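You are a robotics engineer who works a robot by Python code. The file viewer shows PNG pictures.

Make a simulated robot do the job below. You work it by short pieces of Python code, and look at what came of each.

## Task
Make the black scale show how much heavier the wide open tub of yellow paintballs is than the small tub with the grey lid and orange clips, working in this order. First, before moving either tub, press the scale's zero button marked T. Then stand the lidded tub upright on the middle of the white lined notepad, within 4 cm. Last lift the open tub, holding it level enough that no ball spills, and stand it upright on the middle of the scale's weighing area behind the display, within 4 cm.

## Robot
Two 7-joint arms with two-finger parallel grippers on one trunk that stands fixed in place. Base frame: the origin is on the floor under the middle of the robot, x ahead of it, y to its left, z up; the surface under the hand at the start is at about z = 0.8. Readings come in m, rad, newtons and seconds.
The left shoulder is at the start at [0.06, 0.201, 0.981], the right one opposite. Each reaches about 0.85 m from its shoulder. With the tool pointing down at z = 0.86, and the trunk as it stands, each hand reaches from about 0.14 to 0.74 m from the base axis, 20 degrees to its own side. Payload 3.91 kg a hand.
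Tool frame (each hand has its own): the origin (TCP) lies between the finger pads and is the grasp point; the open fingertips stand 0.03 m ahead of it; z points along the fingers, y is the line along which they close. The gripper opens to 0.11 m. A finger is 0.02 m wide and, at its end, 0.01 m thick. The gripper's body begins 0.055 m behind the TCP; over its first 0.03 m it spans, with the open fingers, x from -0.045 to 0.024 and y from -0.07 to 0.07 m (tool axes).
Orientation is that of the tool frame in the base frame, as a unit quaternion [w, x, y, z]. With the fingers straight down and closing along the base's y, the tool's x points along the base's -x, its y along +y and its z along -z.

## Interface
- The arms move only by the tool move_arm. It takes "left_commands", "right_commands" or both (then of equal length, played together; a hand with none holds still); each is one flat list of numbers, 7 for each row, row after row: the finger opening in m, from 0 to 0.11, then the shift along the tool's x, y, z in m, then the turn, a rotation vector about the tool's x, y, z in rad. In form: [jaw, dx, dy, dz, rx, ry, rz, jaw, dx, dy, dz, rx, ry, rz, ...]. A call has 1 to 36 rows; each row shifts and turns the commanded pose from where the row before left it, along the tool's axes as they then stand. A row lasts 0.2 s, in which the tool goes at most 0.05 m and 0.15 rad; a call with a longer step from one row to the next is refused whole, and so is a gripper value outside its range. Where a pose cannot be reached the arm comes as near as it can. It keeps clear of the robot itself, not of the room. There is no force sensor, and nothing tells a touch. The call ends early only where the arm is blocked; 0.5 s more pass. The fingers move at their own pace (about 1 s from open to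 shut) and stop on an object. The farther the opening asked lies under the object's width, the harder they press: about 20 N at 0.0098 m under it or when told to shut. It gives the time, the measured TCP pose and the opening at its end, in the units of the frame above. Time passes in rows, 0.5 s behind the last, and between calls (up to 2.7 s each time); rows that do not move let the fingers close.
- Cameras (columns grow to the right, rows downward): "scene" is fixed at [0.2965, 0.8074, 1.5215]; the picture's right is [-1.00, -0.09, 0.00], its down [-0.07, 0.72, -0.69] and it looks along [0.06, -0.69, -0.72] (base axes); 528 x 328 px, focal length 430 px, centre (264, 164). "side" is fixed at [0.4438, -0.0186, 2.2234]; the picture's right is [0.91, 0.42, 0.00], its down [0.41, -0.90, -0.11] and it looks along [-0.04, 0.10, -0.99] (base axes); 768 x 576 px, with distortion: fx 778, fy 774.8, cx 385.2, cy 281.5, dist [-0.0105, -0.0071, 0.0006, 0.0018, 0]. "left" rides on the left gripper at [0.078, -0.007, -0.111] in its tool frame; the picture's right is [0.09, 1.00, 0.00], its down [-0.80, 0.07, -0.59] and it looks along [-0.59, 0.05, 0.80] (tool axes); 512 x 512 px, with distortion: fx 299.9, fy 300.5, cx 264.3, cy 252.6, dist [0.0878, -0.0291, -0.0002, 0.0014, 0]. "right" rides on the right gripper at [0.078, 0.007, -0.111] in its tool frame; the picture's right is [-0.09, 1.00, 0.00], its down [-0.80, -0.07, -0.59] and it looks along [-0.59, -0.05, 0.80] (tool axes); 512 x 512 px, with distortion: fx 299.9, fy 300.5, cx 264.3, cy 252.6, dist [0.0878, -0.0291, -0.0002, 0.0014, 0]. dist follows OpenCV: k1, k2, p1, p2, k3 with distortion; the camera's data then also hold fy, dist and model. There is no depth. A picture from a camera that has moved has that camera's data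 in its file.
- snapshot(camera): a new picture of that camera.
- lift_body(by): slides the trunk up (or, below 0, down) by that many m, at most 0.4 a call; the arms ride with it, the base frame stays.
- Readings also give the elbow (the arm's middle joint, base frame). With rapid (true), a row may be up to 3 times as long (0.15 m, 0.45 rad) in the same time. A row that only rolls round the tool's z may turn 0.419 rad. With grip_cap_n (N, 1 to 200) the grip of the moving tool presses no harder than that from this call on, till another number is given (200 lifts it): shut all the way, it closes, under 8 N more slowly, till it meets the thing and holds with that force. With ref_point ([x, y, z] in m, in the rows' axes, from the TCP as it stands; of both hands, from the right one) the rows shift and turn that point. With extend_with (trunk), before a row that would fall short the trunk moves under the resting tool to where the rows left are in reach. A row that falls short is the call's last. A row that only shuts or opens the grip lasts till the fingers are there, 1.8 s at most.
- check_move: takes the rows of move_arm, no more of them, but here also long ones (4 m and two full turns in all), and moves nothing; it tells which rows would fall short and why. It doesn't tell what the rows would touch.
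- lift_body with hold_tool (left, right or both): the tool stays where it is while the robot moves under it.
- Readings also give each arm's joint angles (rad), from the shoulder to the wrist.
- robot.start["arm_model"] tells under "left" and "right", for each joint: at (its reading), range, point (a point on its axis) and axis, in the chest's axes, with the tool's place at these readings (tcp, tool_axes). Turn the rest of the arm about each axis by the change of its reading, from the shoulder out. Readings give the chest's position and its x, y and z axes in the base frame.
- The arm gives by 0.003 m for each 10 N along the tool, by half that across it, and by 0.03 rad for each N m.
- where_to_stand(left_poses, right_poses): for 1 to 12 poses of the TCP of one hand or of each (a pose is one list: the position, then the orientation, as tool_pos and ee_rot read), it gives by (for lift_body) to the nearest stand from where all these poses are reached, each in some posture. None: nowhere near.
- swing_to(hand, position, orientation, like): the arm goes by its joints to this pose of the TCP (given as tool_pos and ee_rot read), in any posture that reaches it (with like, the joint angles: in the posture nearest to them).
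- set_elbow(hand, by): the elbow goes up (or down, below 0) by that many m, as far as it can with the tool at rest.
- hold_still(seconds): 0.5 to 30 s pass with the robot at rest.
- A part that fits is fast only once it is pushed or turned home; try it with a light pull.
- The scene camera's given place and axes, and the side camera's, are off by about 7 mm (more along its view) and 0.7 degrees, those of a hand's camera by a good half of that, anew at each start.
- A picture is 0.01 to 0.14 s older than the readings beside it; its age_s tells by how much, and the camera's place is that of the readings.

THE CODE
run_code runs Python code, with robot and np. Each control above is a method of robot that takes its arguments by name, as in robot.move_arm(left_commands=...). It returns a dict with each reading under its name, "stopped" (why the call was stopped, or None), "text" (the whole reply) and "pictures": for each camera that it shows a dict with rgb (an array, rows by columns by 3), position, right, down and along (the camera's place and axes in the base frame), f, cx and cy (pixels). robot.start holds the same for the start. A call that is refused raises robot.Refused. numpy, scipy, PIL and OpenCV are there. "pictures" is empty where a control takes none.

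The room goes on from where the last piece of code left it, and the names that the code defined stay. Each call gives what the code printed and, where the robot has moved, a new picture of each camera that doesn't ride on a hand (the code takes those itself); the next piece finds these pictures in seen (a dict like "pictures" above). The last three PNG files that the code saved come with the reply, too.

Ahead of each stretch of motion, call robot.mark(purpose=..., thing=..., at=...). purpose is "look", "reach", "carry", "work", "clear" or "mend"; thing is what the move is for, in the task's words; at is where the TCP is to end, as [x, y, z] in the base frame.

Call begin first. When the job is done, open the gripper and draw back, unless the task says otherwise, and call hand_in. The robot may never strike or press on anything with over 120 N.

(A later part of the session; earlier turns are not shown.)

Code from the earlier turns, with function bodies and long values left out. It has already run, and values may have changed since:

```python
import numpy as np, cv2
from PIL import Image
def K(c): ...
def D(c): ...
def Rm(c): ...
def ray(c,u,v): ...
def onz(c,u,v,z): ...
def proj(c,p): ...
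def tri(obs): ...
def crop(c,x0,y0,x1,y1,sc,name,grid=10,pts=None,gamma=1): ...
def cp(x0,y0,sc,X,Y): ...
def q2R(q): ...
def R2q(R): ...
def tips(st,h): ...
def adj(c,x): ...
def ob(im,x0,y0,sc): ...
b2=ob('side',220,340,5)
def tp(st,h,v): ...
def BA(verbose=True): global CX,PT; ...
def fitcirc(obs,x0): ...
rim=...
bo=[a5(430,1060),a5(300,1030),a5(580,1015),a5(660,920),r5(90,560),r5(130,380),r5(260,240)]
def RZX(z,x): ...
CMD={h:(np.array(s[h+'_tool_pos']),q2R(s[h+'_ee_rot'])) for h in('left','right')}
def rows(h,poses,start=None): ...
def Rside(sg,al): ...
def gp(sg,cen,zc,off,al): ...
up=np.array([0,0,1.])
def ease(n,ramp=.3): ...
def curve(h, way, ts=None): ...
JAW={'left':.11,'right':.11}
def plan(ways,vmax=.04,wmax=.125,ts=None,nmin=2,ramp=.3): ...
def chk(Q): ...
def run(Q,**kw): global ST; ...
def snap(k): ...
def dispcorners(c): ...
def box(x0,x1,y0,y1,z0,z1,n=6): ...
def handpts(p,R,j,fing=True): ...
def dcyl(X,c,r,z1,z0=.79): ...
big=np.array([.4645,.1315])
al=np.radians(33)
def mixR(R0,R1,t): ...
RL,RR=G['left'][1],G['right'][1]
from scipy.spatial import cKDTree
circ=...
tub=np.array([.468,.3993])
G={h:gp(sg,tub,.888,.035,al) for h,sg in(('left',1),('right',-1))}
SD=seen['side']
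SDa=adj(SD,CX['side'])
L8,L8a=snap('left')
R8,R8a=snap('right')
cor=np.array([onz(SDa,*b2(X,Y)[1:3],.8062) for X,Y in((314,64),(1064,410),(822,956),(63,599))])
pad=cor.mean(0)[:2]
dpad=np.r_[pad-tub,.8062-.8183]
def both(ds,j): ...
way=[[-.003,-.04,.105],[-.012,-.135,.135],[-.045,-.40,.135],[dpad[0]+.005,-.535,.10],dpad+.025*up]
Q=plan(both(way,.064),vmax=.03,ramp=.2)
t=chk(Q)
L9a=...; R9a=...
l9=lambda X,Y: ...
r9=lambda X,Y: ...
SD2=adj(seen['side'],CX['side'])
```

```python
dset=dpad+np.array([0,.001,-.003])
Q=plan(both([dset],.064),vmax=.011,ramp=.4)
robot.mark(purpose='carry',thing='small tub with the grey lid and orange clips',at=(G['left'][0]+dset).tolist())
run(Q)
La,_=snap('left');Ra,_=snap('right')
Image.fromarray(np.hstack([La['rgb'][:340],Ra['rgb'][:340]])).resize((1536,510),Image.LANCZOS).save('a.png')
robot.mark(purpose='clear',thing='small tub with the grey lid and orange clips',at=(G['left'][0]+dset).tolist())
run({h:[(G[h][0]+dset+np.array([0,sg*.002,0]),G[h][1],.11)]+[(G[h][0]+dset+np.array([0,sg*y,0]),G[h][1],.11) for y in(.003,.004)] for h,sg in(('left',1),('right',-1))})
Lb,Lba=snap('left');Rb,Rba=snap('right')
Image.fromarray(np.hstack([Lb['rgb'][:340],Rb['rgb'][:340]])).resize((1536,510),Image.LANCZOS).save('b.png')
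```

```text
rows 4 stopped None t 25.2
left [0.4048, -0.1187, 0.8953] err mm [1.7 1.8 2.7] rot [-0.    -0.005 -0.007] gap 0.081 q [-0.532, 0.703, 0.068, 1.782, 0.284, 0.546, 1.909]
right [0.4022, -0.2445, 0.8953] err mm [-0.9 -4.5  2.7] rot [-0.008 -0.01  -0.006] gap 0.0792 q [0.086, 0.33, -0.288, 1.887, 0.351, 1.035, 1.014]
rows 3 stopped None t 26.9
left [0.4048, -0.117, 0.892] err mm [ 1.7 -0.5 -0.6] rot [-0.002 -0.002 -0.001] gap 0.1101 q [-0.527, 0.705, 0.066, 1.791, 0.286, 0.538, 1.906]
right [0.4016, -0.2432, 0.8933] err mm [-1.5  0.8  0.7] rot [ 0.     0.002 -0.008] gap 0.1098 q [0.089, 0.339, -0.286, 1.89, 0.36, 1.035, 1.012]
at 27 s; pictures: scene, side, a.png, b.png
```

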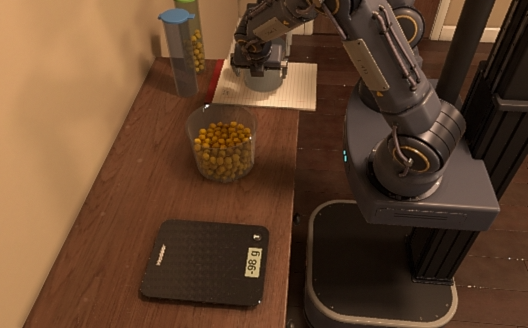

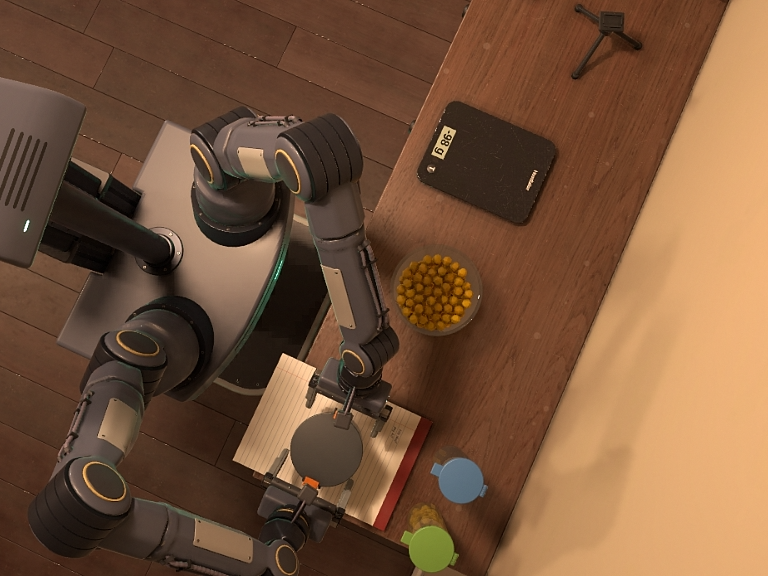

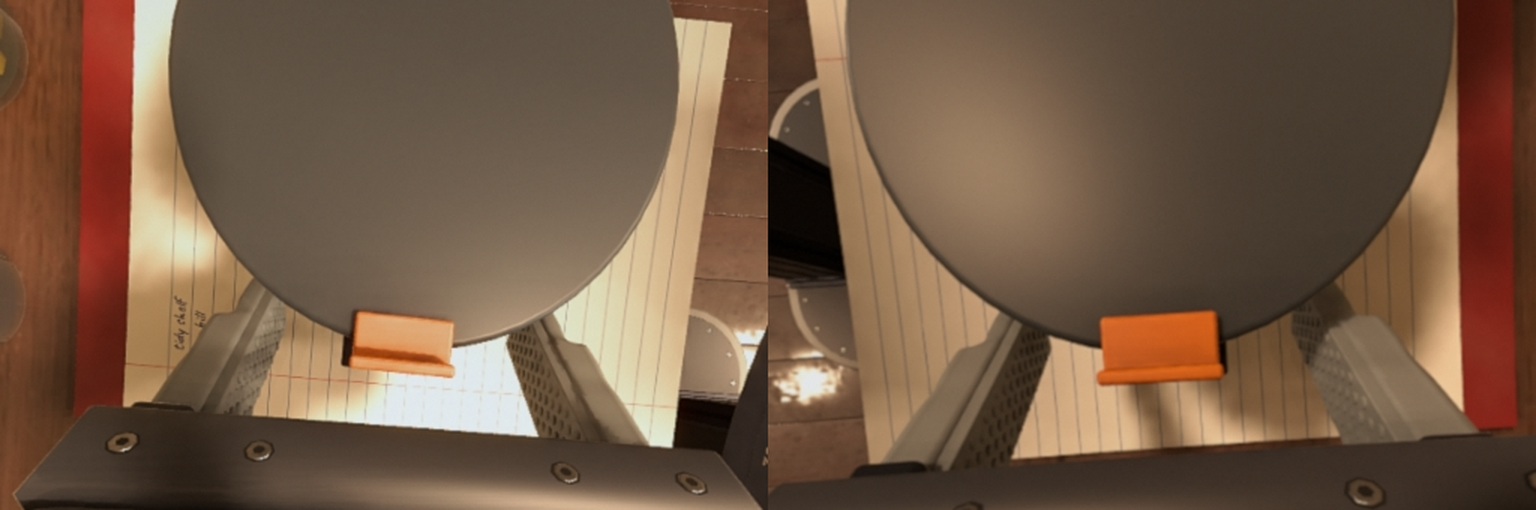

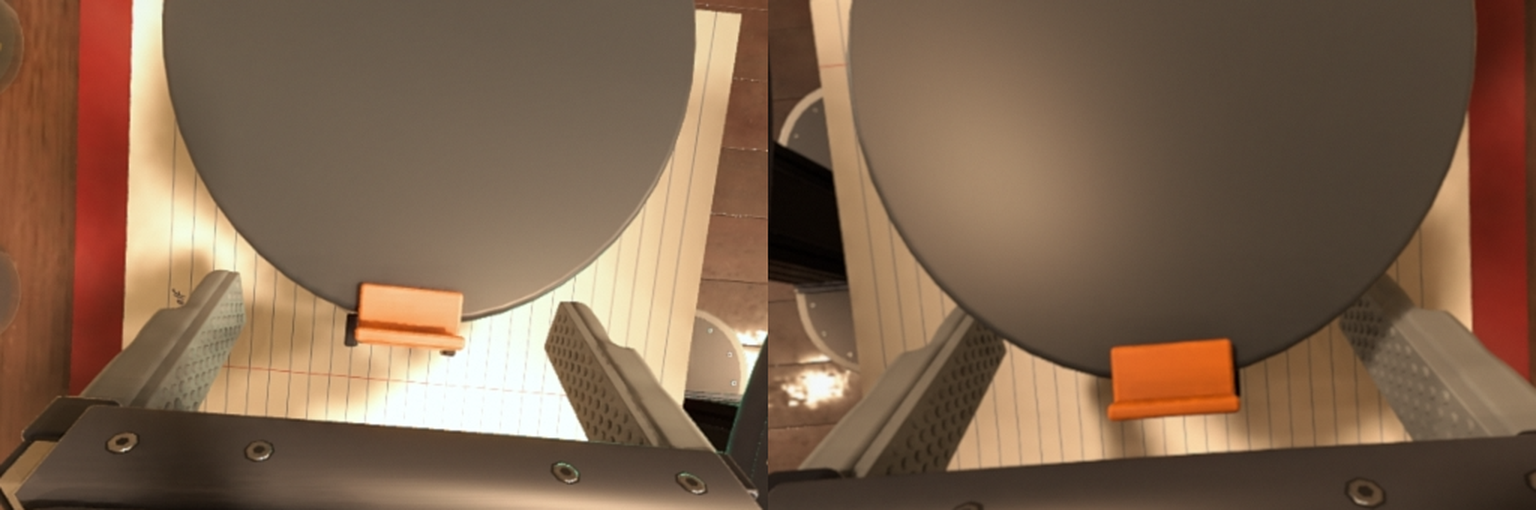

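```python
tub2=np.array([.4035,-.187]); big=np.array([.4618,.132])
G0=G
G={h:gp(sg,big,.884,.052,al) for h,sg in(('left',1),('right',-1))}
PRE={h:G[h][0]-G[h][1][:,2]*.05 for h in G}; print(G['left'][0],G['right'][0],PRE)
pl,pr=CMD['left'][0],CMD['right'][0]
W={'left':[(pl-RL[:,2]*.045,RL,.11),(np.array([.41,-.045,.985]),RL,.11),(np.array([.43,.09,.995]),RL,.11),(np.array([.455,.215,.985]),RL,.11),(PRE['left'],RL,.11)],
   'right':[(pr-RR[:,2]*.045,RR,.11),(np.array([.403,-.255,.99]),RR,.11),(np.array([.41,-.135,1.005]),RR,.11),(np.array([.445,-.02,.985]),RR,.11),(PRE['right'],RR,.11)]}
Q=plan(W,ts=[0,.14,.33,.6,.85,1],vmax=.045,ramp=.2)
for i in range(len(Q['left'])):
    A=handpts(*Q['left'][i]);B=handpts(*Q['right'][i])
    print(i,Q['left'][i][0].round(3),Q['right'][i][0].round(3),'L tub %.3f big %.3f | R tub %.3f big %.3f pod %.3f %.3f LR %.3f'%(dcyl(A,tub2,.061,.926),dcyl(A,big,.078,.914),dcyl(B,tub2,.061,.926),dcyl(B,big,.078,.914),dcyl(B,[.609,-.13],.05,1.025),dcyl(B,[.61,-.242],.05,1.025),cKDTree(A).query(B)[0].min()))
print(chk(Q))
scl=np.array([.468,.3995]); dsc=np.r_[scl-big,.8183-.7985]
Q2={h:[Q[h][len(Q[h])//3],Q[h][2*len(Q[h])//3],Q[h][-1],(*G[h],.1),(G[h][0]+.06*up,G[h][1],.1),(G[h][0]+dsc+.035*up,G[h][1],.1),(G[h][0]+dsc,G[h][1],.1),(G[h][0]+dsc-G[h][1][:,2]*.06+.04*up,G[h][1],.11)] for h in G}
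print(chk(Q2))
```

```text
[0.4618     0.20872588 0.90371373] [0.4618     0.05527412 0.90371373] {'left': array([0.4618    , 0.23595783, 0.94564726]), 'right': array([0.4618    , 0.02804217, 0.94564726])}
0 [ 0.403 -0.114  0.897] [ 0.403 -0.248  0.897] L tub 0.012 big 0.063 | R tub 0.005 big 0.278 pod 0.118 0.088 LR 0.070
1 [ 0.403 -0.108  0.907] [ 0.403 -0.258  0.906] L tub 0.016 big 0.063 | R tub 0.010 big 0.287 pod 0.123 0.089 LR 0.085
2 [ 0.403 -0.098  0.922] [ 0.403 -0.267  0.922] L tub 0.023 big 0.065 | R tub 0.017 big 0.296 pod 0.129 0.090 LR 0.105
3 [ 0.404 -0.083  0.944] [ 0.403 -0.268  0.944] L tub 0.035 big 0.076 | R tub 0.017 big 0.297 pod 0.129 0.090 LR 0.120
4 [ 0.406 -0.067  0.968] [ 0.403 -0.263  0.971] L tub 0.053 big 0.093 | R tub 0.028 big 0.295 pod 0.126 0.090 LR 0.132
5 [ 0.41  -0.047  0.984] [ 0.403 -0.256  0.989] L tub 0.075 big 0.098 | R tub 0.039 big 0.290 pod 0.122 0.090 LR 0.145
6 [ 0.414 -0.02   0.989] [ 0.403 -0.239  0.996] L tub 0.099 big 0.093 | R tub 0.040 big 0.275 pod 0.112 0.090 LR 0.155
7 [0.419 0.016 0.992] [ 0.405 -0.207  1.001] L tub 0.131 big 0.066 | R tub 0.044 big 0.245 pod 0.096 0.086 LR 0.159
8 [0.424 0.056 0.994] [ 0.407 -0.168  1.004] L tub 0.167 big 0.050 | R tub 0.047 big 0.209 pod 0.085 0.083 LR 0.160
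9 [0.431 0.093 0.995] [ 0.41  -0.132  1.005] L tub 0.202 big 0.050 | R tub 0.052 big 0.177 pod 0.082 0.085 LR 0.161
10 [0.438 0.133 0.994] [ 0.418 -0.098  1.003] L tub 0.240 big 0.049 | R tub 0.064 big 0.145 pod 0.074 0.090 LR 0.168
11 [0.446 0.174 0.991] [ 0.429 -0.064  0.997] L tub 0.280 big 0.047 | R tub 0.084 big 0.114 pod 0.060 0.096 LR 0.174
12 [0.453 0.206 0.987] [ 0.441 -0.032  0.989] L tub 0.310 big 0.043 | R tub 0.088 big 0.086 pod 0.050 0.104 LR 0.174
13 [0.457 0.223 0.979] [ 0.45  -0.006  0.978] L tub 0.326 big 0.040 | R tub 0.090 big 0.062 pod 0.046 0.108 LR 0.165
14 [0.46  0.232 0.964] [0.456 0.013 0.963] L tub 0.334 big 0.033 | R tub 0.083 big 0.041 pod 0.045 0.110 LR 0.155
15 [0.461 0.236 0.951] [0.46  0.024 0.951] L tub 0.337 big 0.025 | R tub 0.078 big 0.027 pod 0.047 0.108 LR 0.148
16 [0.462 0.236 0.946] [0.462 0.028 0.946] L tub 0.337 big 0.022 | R tub 0.076 big 0.022 pod 0.048 0.108 LR 0.144
every row is in reach
every row is in reach
at 27 s; pictures: scene, side
```

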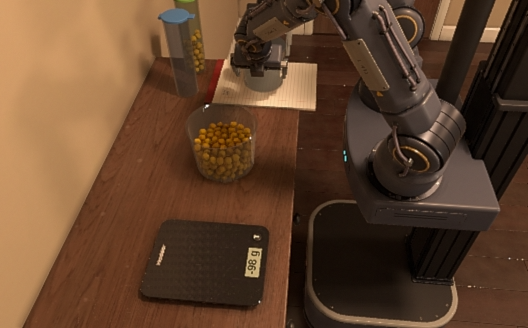

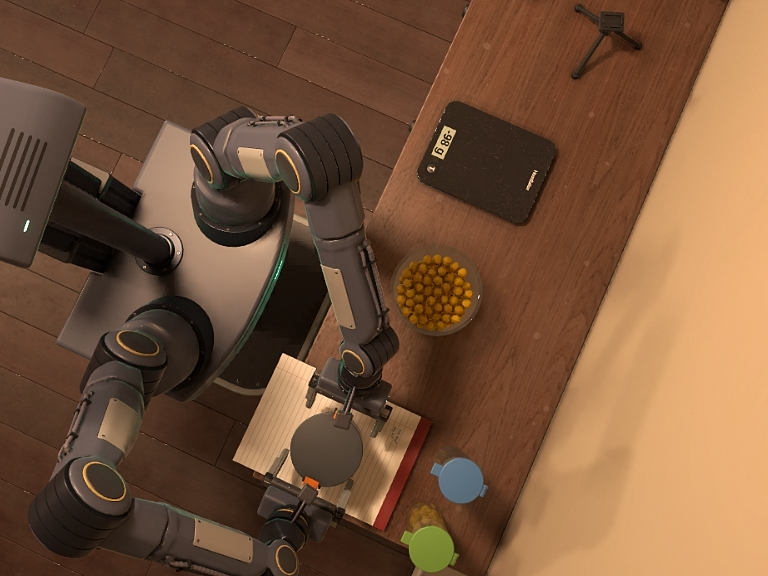

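```python
robot.mark(purpose='reach',thing='wide open tub of yellow paintballs',at=PRE['left'].tolist())
run(Q)
Lc,Lca=snap('left');Rc,Rca=snap('right')
X=np.vstack([circ(big,.078,.914),circ(big,.065,.7985)])
crop(Lc,60,0,460,260,3,'a.png',grid=40,gamma=.8,pts=proj(Lca,X));crop(Rc,60,0,460,260,3,'b.png',grid=40,gamma=.8,pts=proj(Rca,X))
```

```text
rows 17 stopped None t 31.3
left [0.4622, 0.2346, 0.9468] err mm [ 0.4 -1.4  1.2] rot [-0.002 -0.002 -0.002] gap 0.1101 q [0.089, 0.389, -0.173, 1.628, 0.309, 1.197, 1.197]
right [0.4601, 0.0284, 0.9447] err mm [-1.7  0.4 -0.9] rot [-0.001  0.003 -0.005] gap 0.1098 q [-0.408, 0.576, -0.042, 1.67, 0.318, 0.833, 1.744]
at 31 s; pictures: scene, side, a.png, b.png
```

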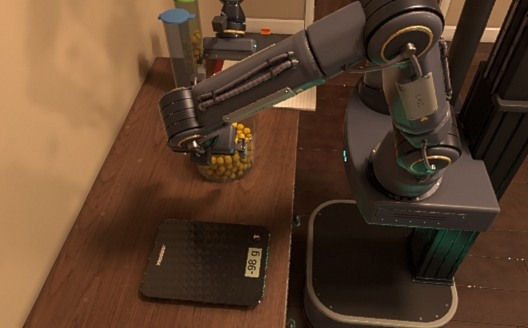

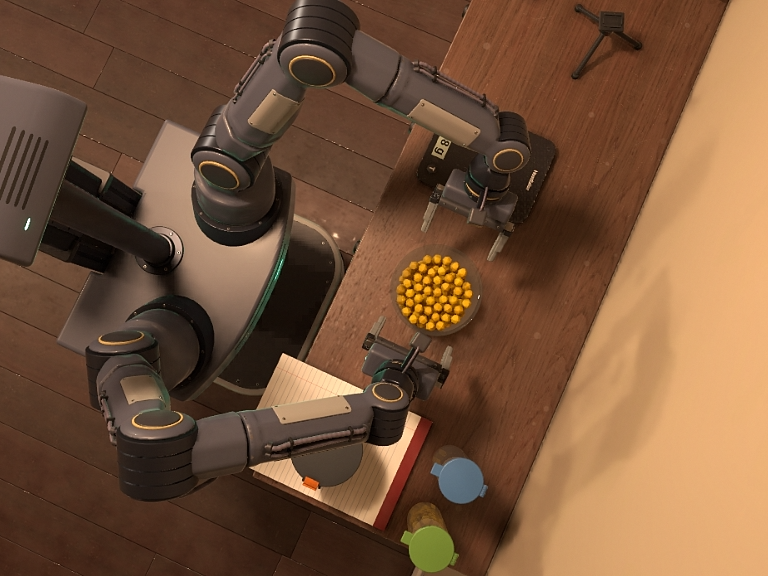

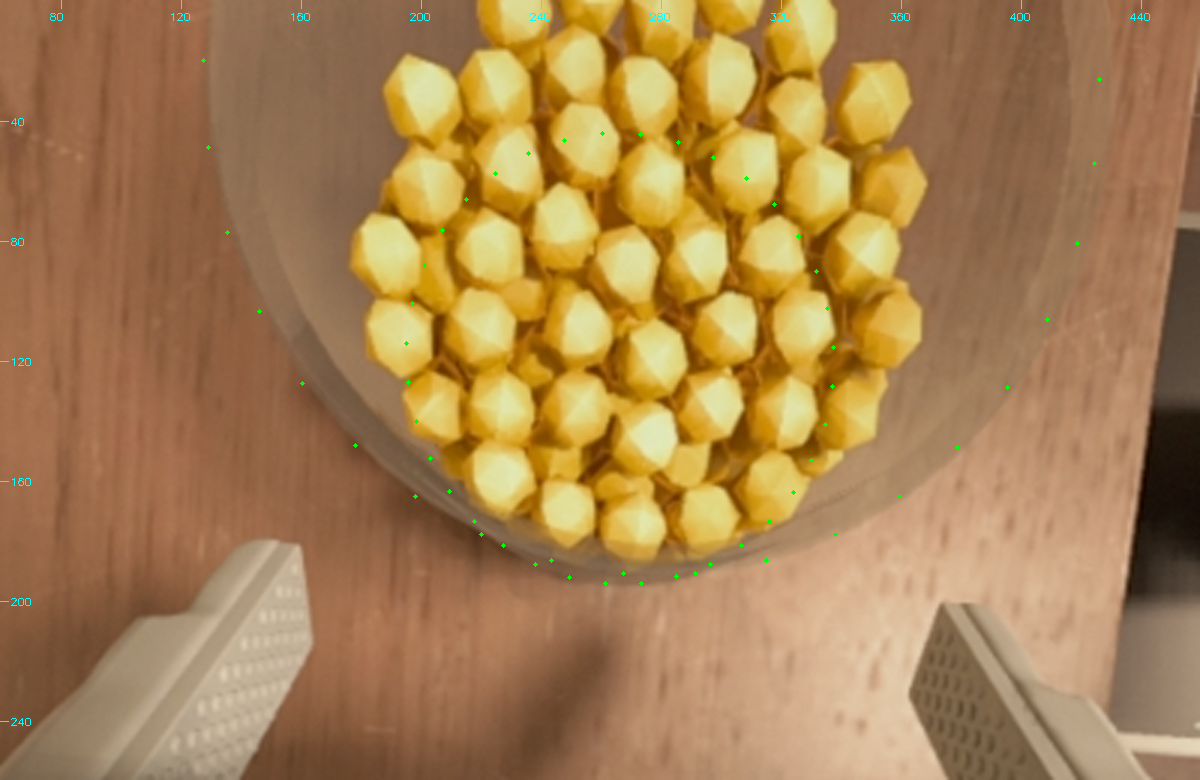

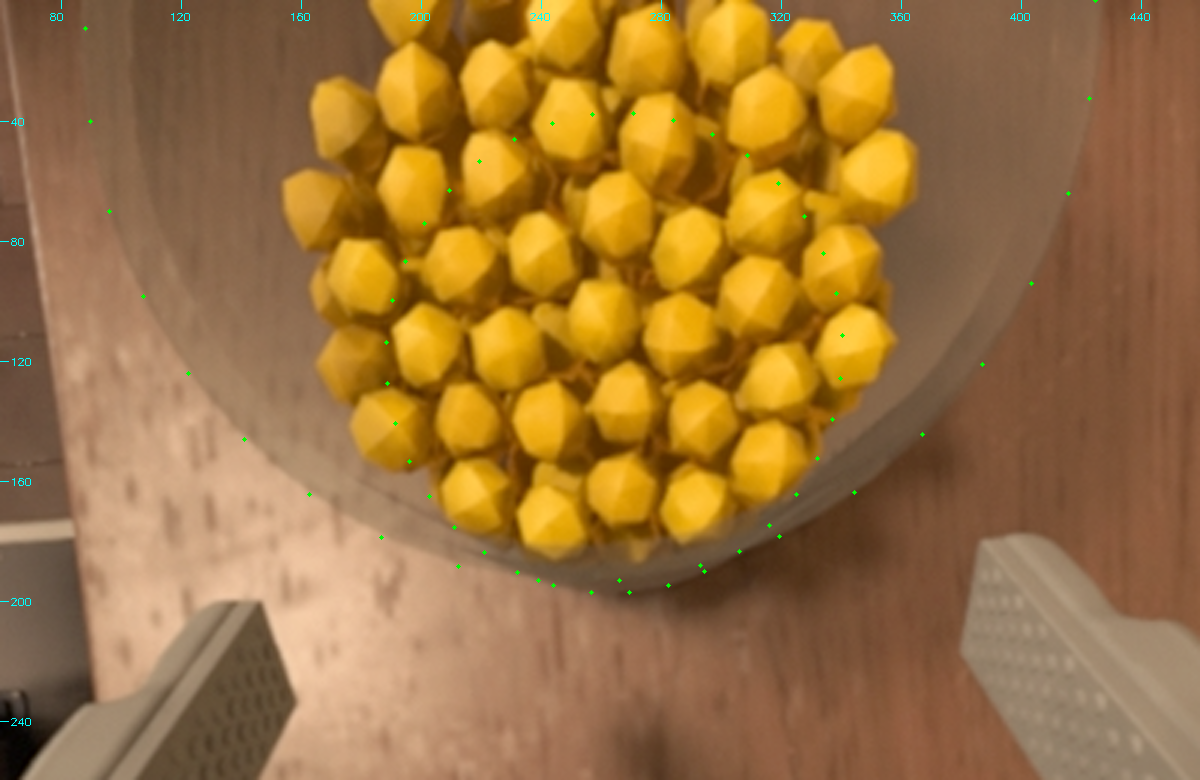

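```python
big=np.array([.4607,.1322])
CMD['right']=(CMD['right'][0]+np.array([-.001,0,0]),CMD['right'][1]);CMD['left']=(CMD['left'][0]+np.array([.0006,-.0005,0]),CMD['left'][1])
G={h:gp(sg,big,.884,.053,al) for h,sg in(('left',1),('right',-1))}
Q=plan({h:[(*G[h],.11)] for h in G},vmax=.018)
robot.mark(purpose='reach',thing='wide open tub of yellow paintballs',at=G['left'][0].tolist())
run(Q)
Ld,_=snap('left');Rd,_=snap('right')
Image.fromarray(np.hstack([Ld['rgb'][:340],Rd['rgb'][:340]])).resize((1536,510),Image.LANCZOS).save('a.png')
r=run({h:[(*G[h],.072)] for h in G},grip_cap_n=12)
Le,_=snap('left');Re,_=snap('right')
Image.fromarray(np.hstack([Le['rgb'][:340],Re['rgb'][:340]])).resize((1536,510),Image.LANCZOS).save('b.png')
```

```text
rows 4 stopped None t 32.5
left [0.4611, 0.2098, 0.9034] err mm [ 0.4 -0.1 -0.3] rot [-0.004 -0.003 -0.001] gap 0.1101 q [0.079, 0.452, -0.157, 1.712, 0.337, 1.054, 1.169]
right [0.4595, 0.0549, 0.9026] err mm [-1.2  0.4 -1.1] rot [-0.001  0.003 -0.005] gap 0.1098 q [-0.415, 0.681, -0.024, 1.684, 0.342, 0.714, 1.721]
rows 1 stopped None t 35.6
left [0.4611, 0.2149, 0.9042] err mm [0.4 5.  0.5] rot [ 0.013 -0.002  0.007] gap 0.0742 q [0.079, 0.449, -0.166, 1.707, 0.325, 1.054, 1.176]
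right [0.4608, 0.0482, 0.9025] err mm [ 0.1 -6.3 -1.2] rot [-0.014  0.006 -0.01 ] gap 0.0757 q [-0.421, 0.674, -0.035, 1.686, 0.332, 0.724, 1.73]
at 36 s; pictures: scene, side, a.png, b.png
```

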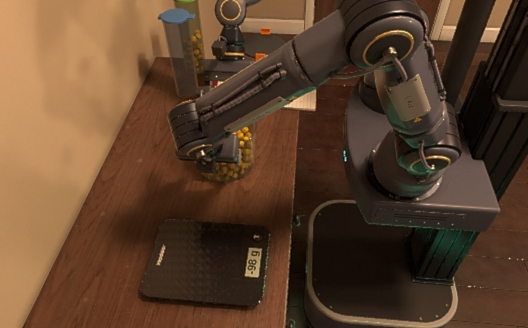

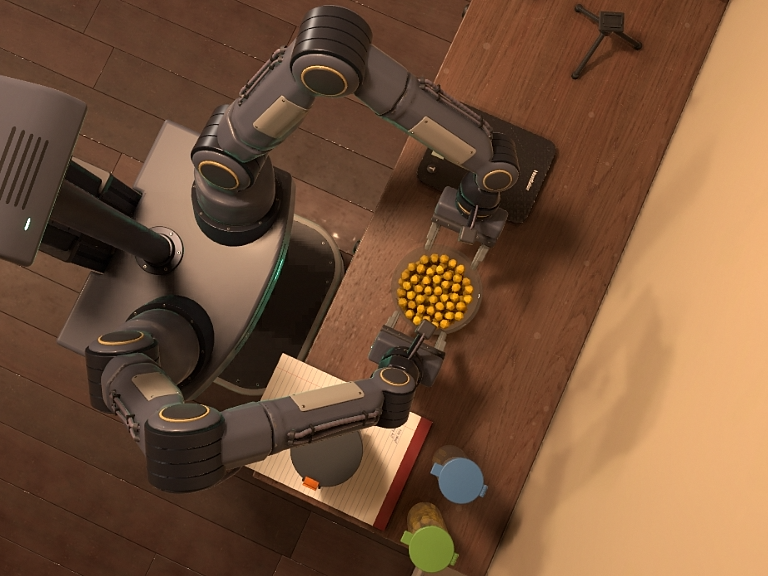

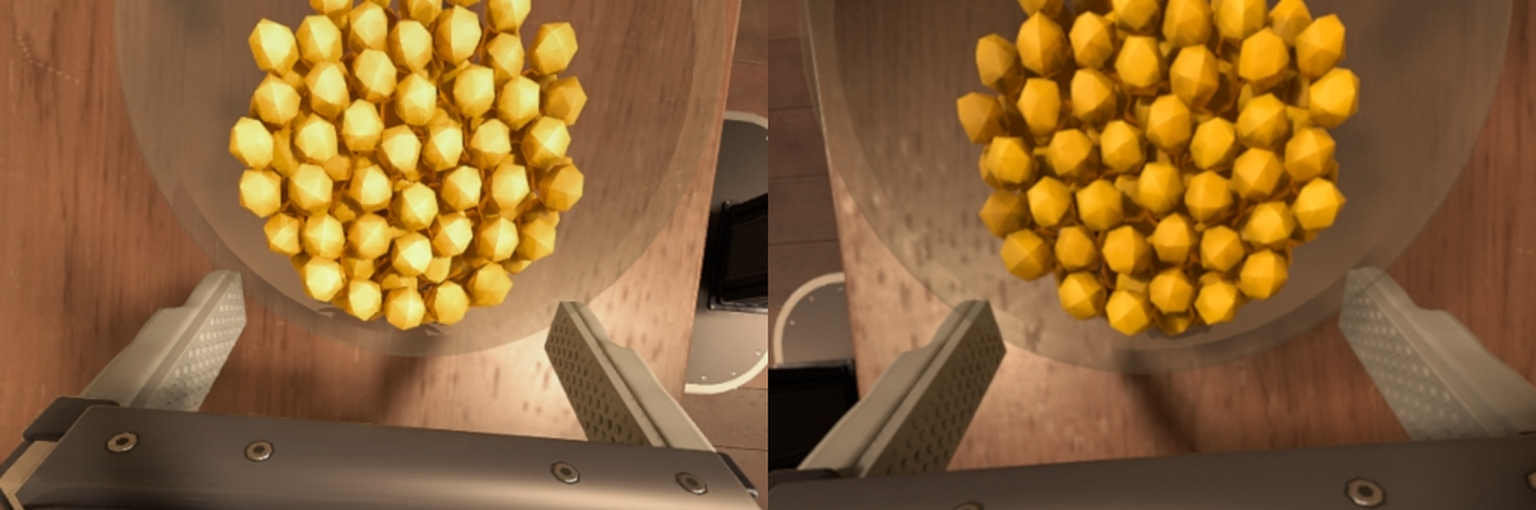

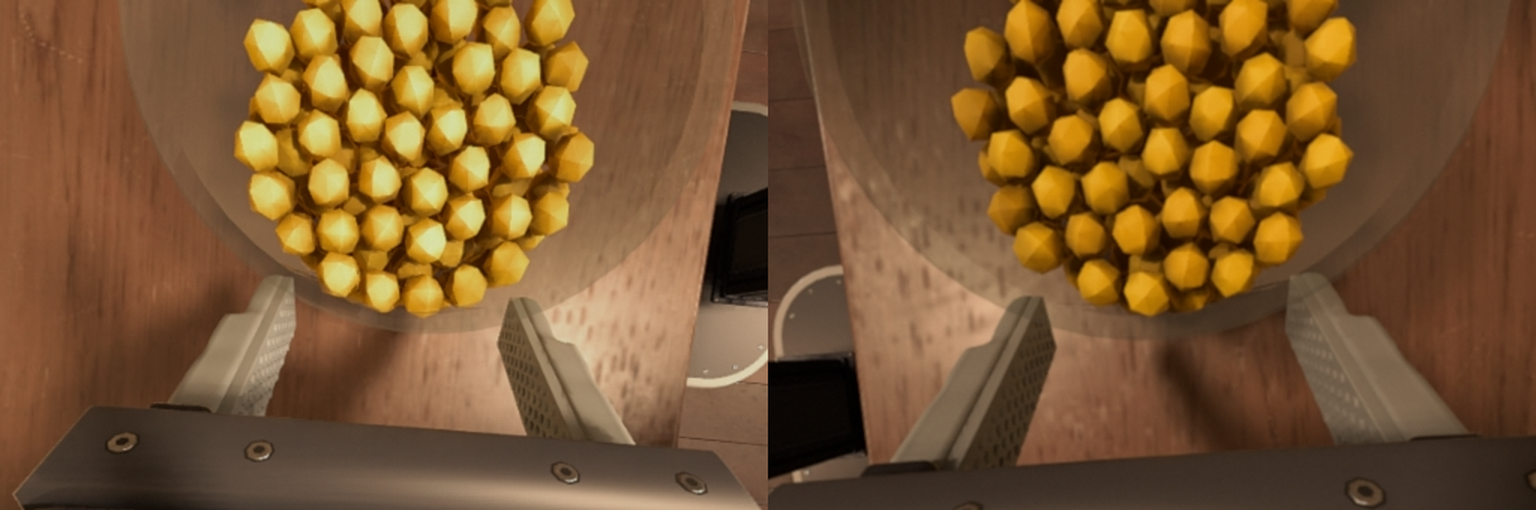

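```python
Q=plan(both([[0,0,.035]],.072),vmax=.011)
robot.mark(purpose='carry',thing='wide open tub of yellow paintballs',at=(G['left'][0]+.035*up).tolist())
run(Q)
Lf,Lfa=snap('left');Rf,Rfa=snap('right')
Image.fromarray(np.hstack([Lf['rgb'][:340],Rf['rgb'][:340]])).resize((1536,510),Image.LANCZOS).save('a.png')
sc,sca=snap('scene'); crop(sc,150,60,300,200,6,'b.png',gamma=.7,pts=proj(sca,np.vstack([circ(big,.065,.7985+.034)])))
```

```text
rows 5 stopped None t 37.0
left [0.4608, 0.2157, 0.9385] err mm [ 0.1  5.8 -0.2] rot [ 0.011 -0.005  0.013] gap 0.0743 q [0.045, 0.391, -0.168, 1.672, 0.302, 1.134, 1.241]
right [0.461, 0.0492, 0.935] err mm [ 0.3 -5.3 -3.7] rot [-0.018  0.001 -0.007] gap 0.0757 q [-0.461, 0.623, -0.056, 1.646, 0.307, 0.808, 1.785]
at 37 s; pictures: scene, side, a.png, b.png
```

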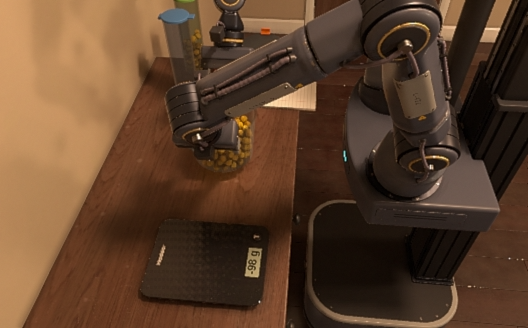

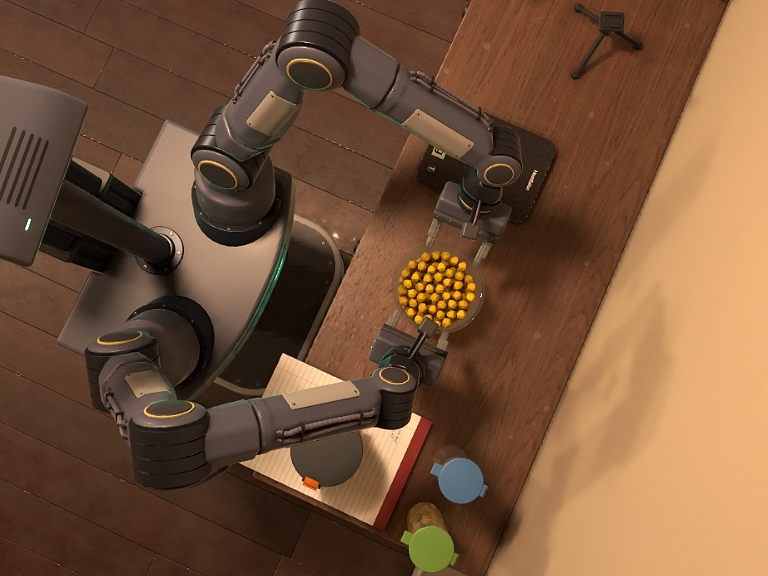

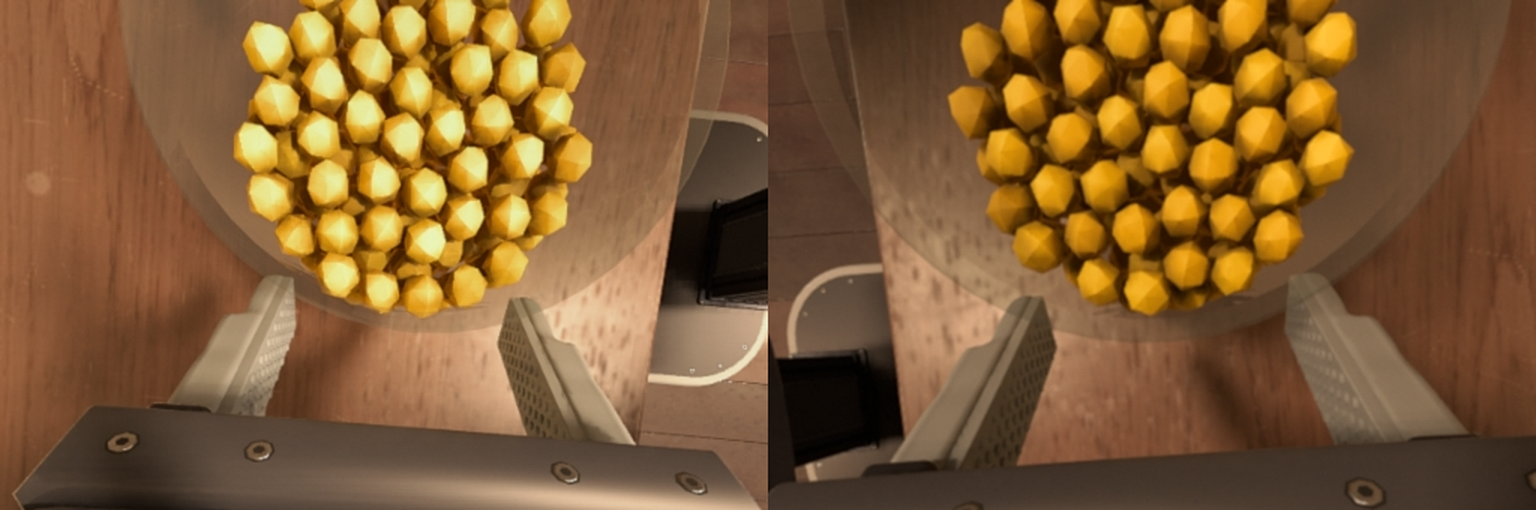

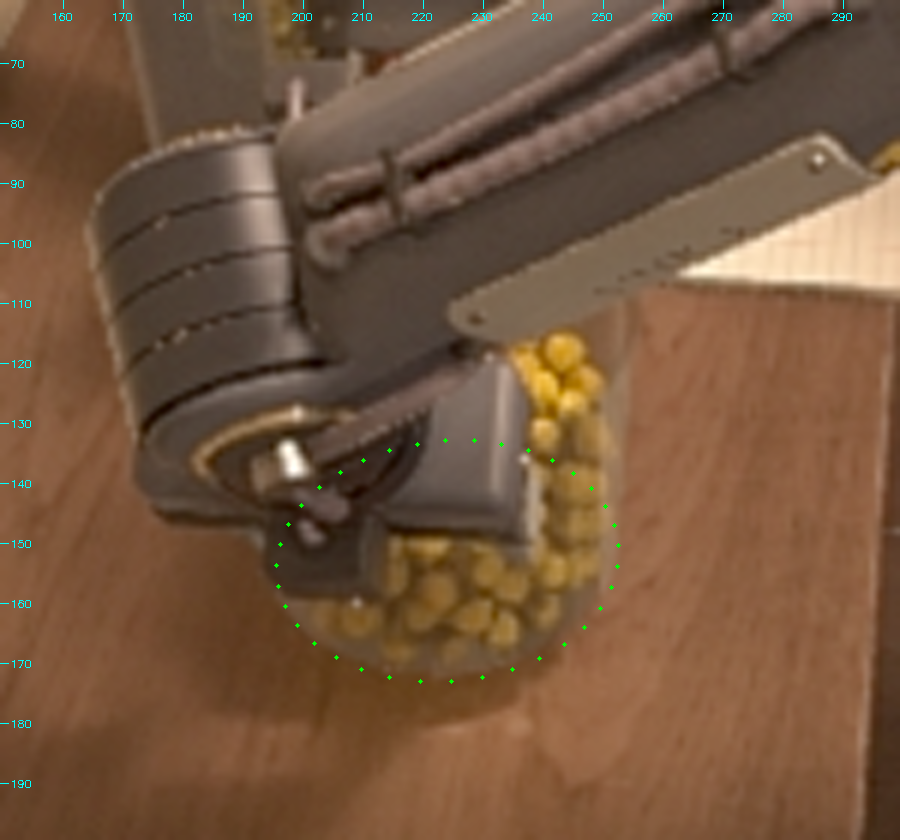

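```python
dsc=np.r_[scl-big,.0192]
way=[[.001,.045,.053],[.004,.14,.058],[dsc[0],dsc[1]-.03,.05],dsc+.012*up]
Q=plan(both(way,.072),vmax=.027,ramp=.3)
for h in Q: Q[h]+=[(G[h][0]+dsc+dz*up,G[h][1],.072) for dz in(.007,.003,0)]
print([ (q[0]-G['left'][0]).round(3).tolist() for q in Q['left']])
t=chk(Q);print(t)
if 'every row' in t:
    robot.mark(purpose='carry',thing='wide open tub of yellow paintballs',at=(G['left'][0]+dsc).tolist())
    run(Q)
    Lg,Lga=snap('left');Rg,Rga=snap('right')
    Image.fromarray(np.hstack([Lg['rgb'][:340],Rg['rgb'][:340]])).resize((1536,510),Image.LANCZOS).save('a.png')
    sd,sda=snap('side'); crop(sd,405,90,570,235,6,'b.png',gamma=.7)
```

```text
[[0.0, 0.004, 0.037], [0.0, 0.014, 0.042], [0.001, 0.028, 0.049], [0.001, 0.048, 0.053], [0.002, 0.072, 0.055], [0.003, 0.097, 0.057], [0.003, 0.122, 0.058], [0.004, 0.147, 0.058], [0.005, 0.172, 0.057], [0.006, 0.198, 0.055], [0.007, 0.222, 0.052], [0.007, 0.242, 0.049], [0.007, 0.255, 0.041], [0.007, 0.263, 0.034], [0.007, 0.267, 0.031], [0.007, 0.267, 0.026], [0.007, 0.267, 0.022], [0.007, 0.267, 0.019]]
every row is in reach
rows 18 stopped None t 41.0
left [0.4673, 0.484, 0.9217] err mm [-0.7  6.8 -1.2] rot [ 0.016 -0.001  0.011] gap 0.0742 q [0.539, 0.67, -0.279, 0.988, 0.326, 1.642, 0.81]
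right [0.4693, 0.318, 0.9221] err mm [ 1.3 -3.8 -0.8] rot [-0.018  0.002 -0.001] gap 0.0756 q [-0.845, 1.203, -0.096, 0.881, 0.291, 0.923, 2.229]
at 41 s; pictures: scene, side, a.png, b.png
```

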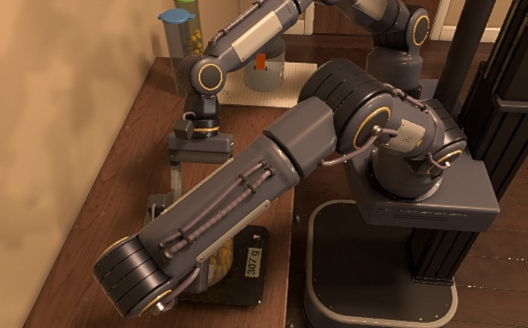

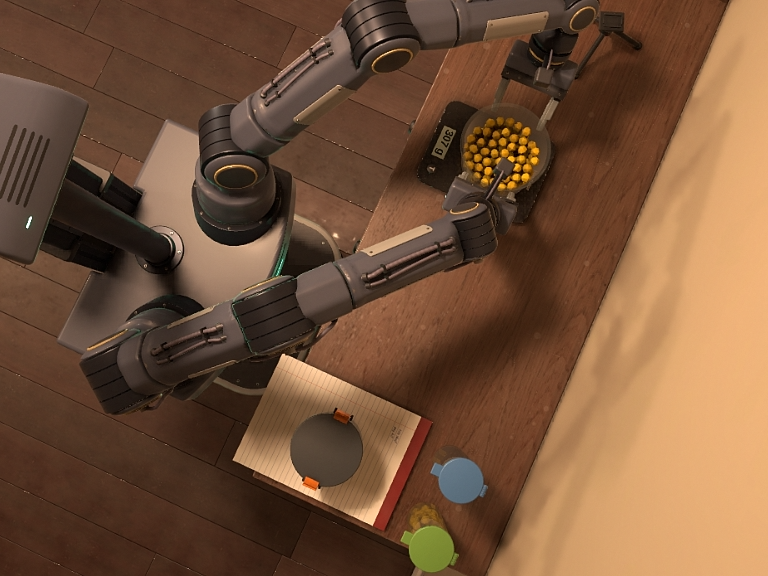

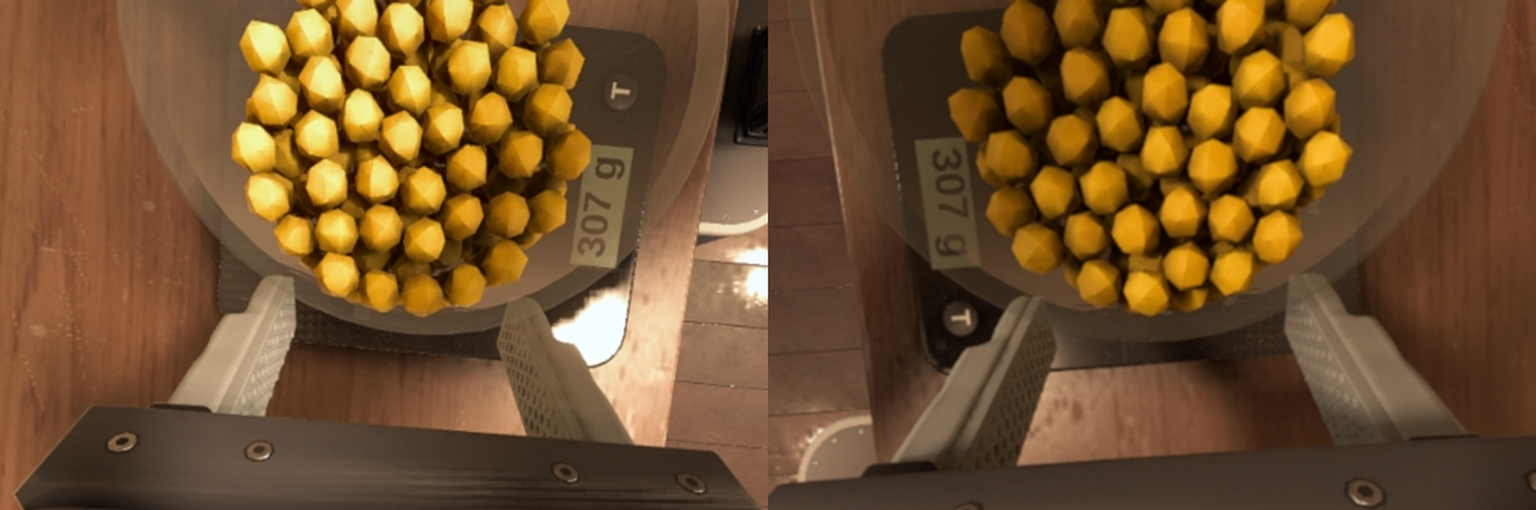

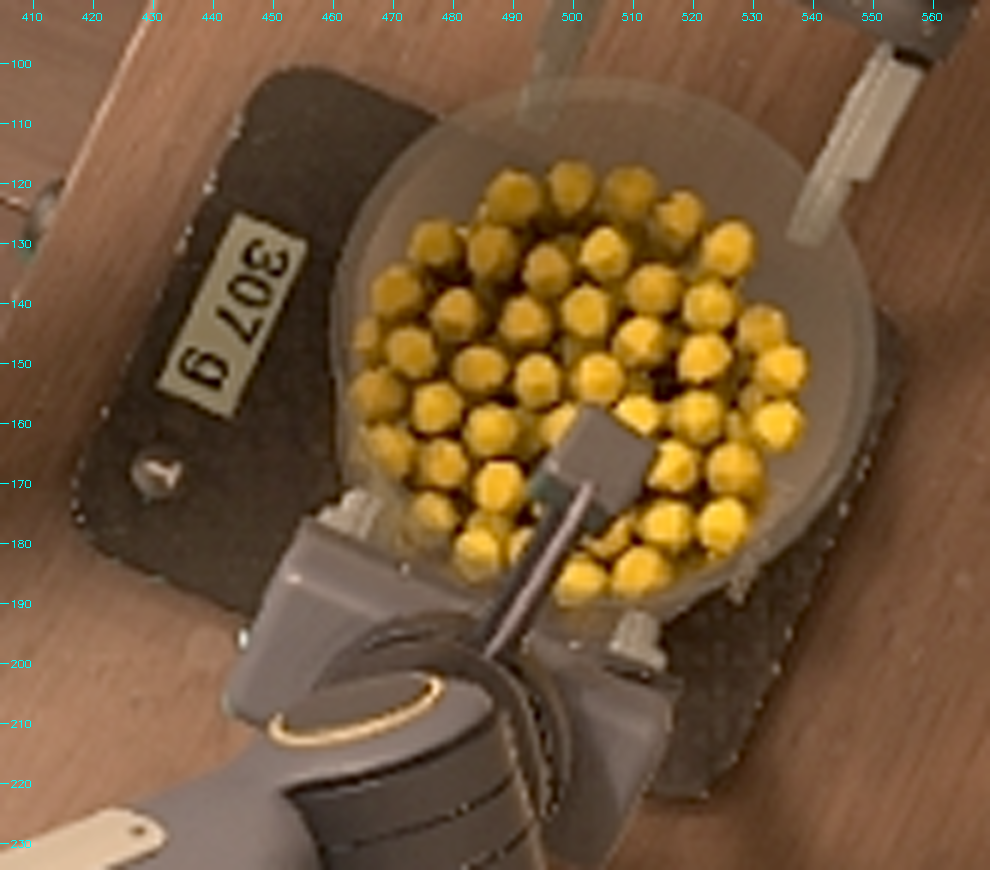

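```python
SG={'left':1,'right':-1}
B={h:G[h][0]+dsc for h in G}
Q={h:[(B[h]+np.array([0,SG[h]*y+.001,0]),G[h][1],j) for y,j in((.003,.072),(.007,.072),(.011,.11),(.014,.11))] for h in G}
save=dict(CMD),dict(JAW)
for h in G: CMD[h]=Q[h][-1][:2]; JAW[h]=.11
E={'left':B['left']+np.array([-.02,.065,.10]),'right':B['right']+np.array([-.02,-.10,.11])}
Q2=plan({h:[(CMD[h][0]-G[h][1][:,2]*.035,G[h][1],.11),(E[h],G[h][1],.11)] for h in G},vmax=.035,ramp=.4)
CMD.update(save[0]);JAW.update(save[1])
for h in G: Q[h]+=Q2[h]
for h in G: print([round(float(dcyl(handpts(*q),scl,.078,.934)),3) for q in Q[h]])
t=chk(Q);print(t)
if 'every row' in t:
    robot.mark(purpose='clear',thing='wide open tub of yellow paintballs',at=E['left'].tolist())
    run(Q)
    r=robot.hold_still(seconds=1.5)
    sd,sda=snap('side'); crop(sd,405,80,570,235,6,'a.png',gamma=.7,pts=proj(sda,circ(scl,.078,.934)))
    crop(sd,220,340,520,576,4,'b.png',grid=20,pts=proj(sda,circ(pad,.06,.918)))
    Lh,Lha=snap('left');Rh,Rha=snap('right')
    Image.fromarray(np.hstack([Lh['rgb'][:340],Rh['rgb'][:340]])).resize((1536,510),Image.LANCZOS).save('c.png')
```

```text
[-0.011, -0.007, 0.007, 0.009, 0.012, 0.019, 0.03, 0.046, 0.065, 0.077, 0.083]
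[-0.012, -0.009, 0.006, 0.008, 0.011, 0.019, 0.037, 0.062, 0.088, 0.105, 0.112]
left hand would fall short: row 10 (row 10: joint 6 at its end (1 is at the shoulder); short by 0.006 m and 0.0 rad; the last pose is in reach with the trunk moved by 0.15 m; with extend_with the robot looks for a place from which the rows are in reach)
at 41 s; pictures: scene, side
```

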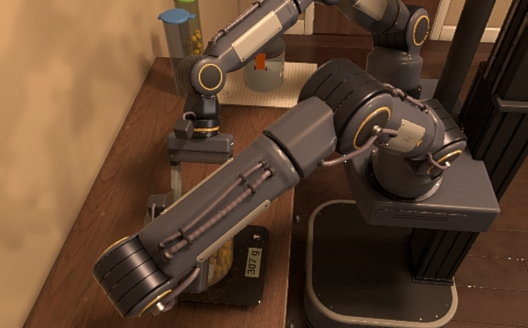

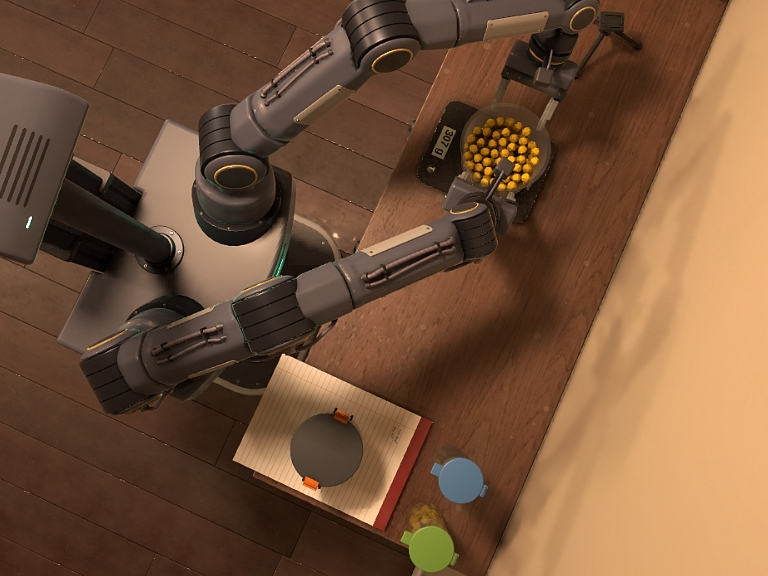

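```python
Q={h:[(B[h]+np.array([0,SG[h]*y+.001,0]),G[h][1],j) for y,j in((.003,.072),(.007,.072),(.011,.11),(.014,.11))] for h in G}
save=dict(CMD),dict(JAW)
for h in G: CMD[h]=Q[h][-1][:2]; JAW[h]=.11
E={'left':B['left']+np.array([-.03,.075,.115]),'right':B['right']+np.array([-.03,-.10,.115])}
ER={'left':Rside(1,np.radians(15)),'right':G['right'][1]}
Q2=plan({h:[(CMD[h][0]-G[h][1][:,2]*.035,G[h][1],.11),(E[h],ER[h],.11)] for h in G},vmax=.035,ramp=.4)
CMD.update(save[0]);JAW.update(save[1])
for h in G: Q[h]+=Q2[h]
for h in G: print([round(float(dcyl(handpts(*q),scl,.078,.934)),3) for q in Q[h]])
t=chk(Q);print(t)
if 'every row' in t:
    robot.mark(purpose='clear',thing='wide open tub of yellow paintballs',at=E['left'].tolist())
    run(Q)
    r=robot.hold_still(seconds=1.5)
    sd,sda=snap('side'); crop(sd,405,80,570,235,6,'a.png',gamma=.7,pts=proj(sda,circ(scl,.078,.934)))
    crop(sd,220,340,520,576,4,'b.png',grid=20,pts=proj(sda,circ(pad,.06,.918)))
    Lh,Lha=snap('left');Rh,Rha=snap('right')
    Image.fromarray(np.hstack([Lh['rgb'][:340],Rh['rgb'][:340]])).resize((1536,510),Image.LANCZOS).save('c.png')
```

```text
[-0.011, -0.007, 0.007, 0.009, 0.013, 0.021, 0.036, 0.057, 0.078, 0.092, 0.098]
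[-0.012, -0.009, 0.006, 0.008, 0.011, 0.02, 0.038, 0.064, 0.09, 0.107, 0.114]
every row is in reach
rows 11 stopped None t 43.7
left [0.4379, 0.5531, 1.0385] err mm [-0.1  0.9  0.6] rot [-0.002 -0.003  0.   ] gap 0.1099 q [0.501, 0.562, -0.367, 0.728, 0.14, 1.812, 0.799]
right [0.4391, 0.2226, 1.0366] err mm [ 1.1  0.8 -1.3] rot [-0.008  0.004 -0.005] gap 0.1101 q [-0.84, 0.808, -0.112, 1.178, 0.281, 1.019, 2.211]
at 45 s; pictures: scene, side, a.png, b.png, c.png
```

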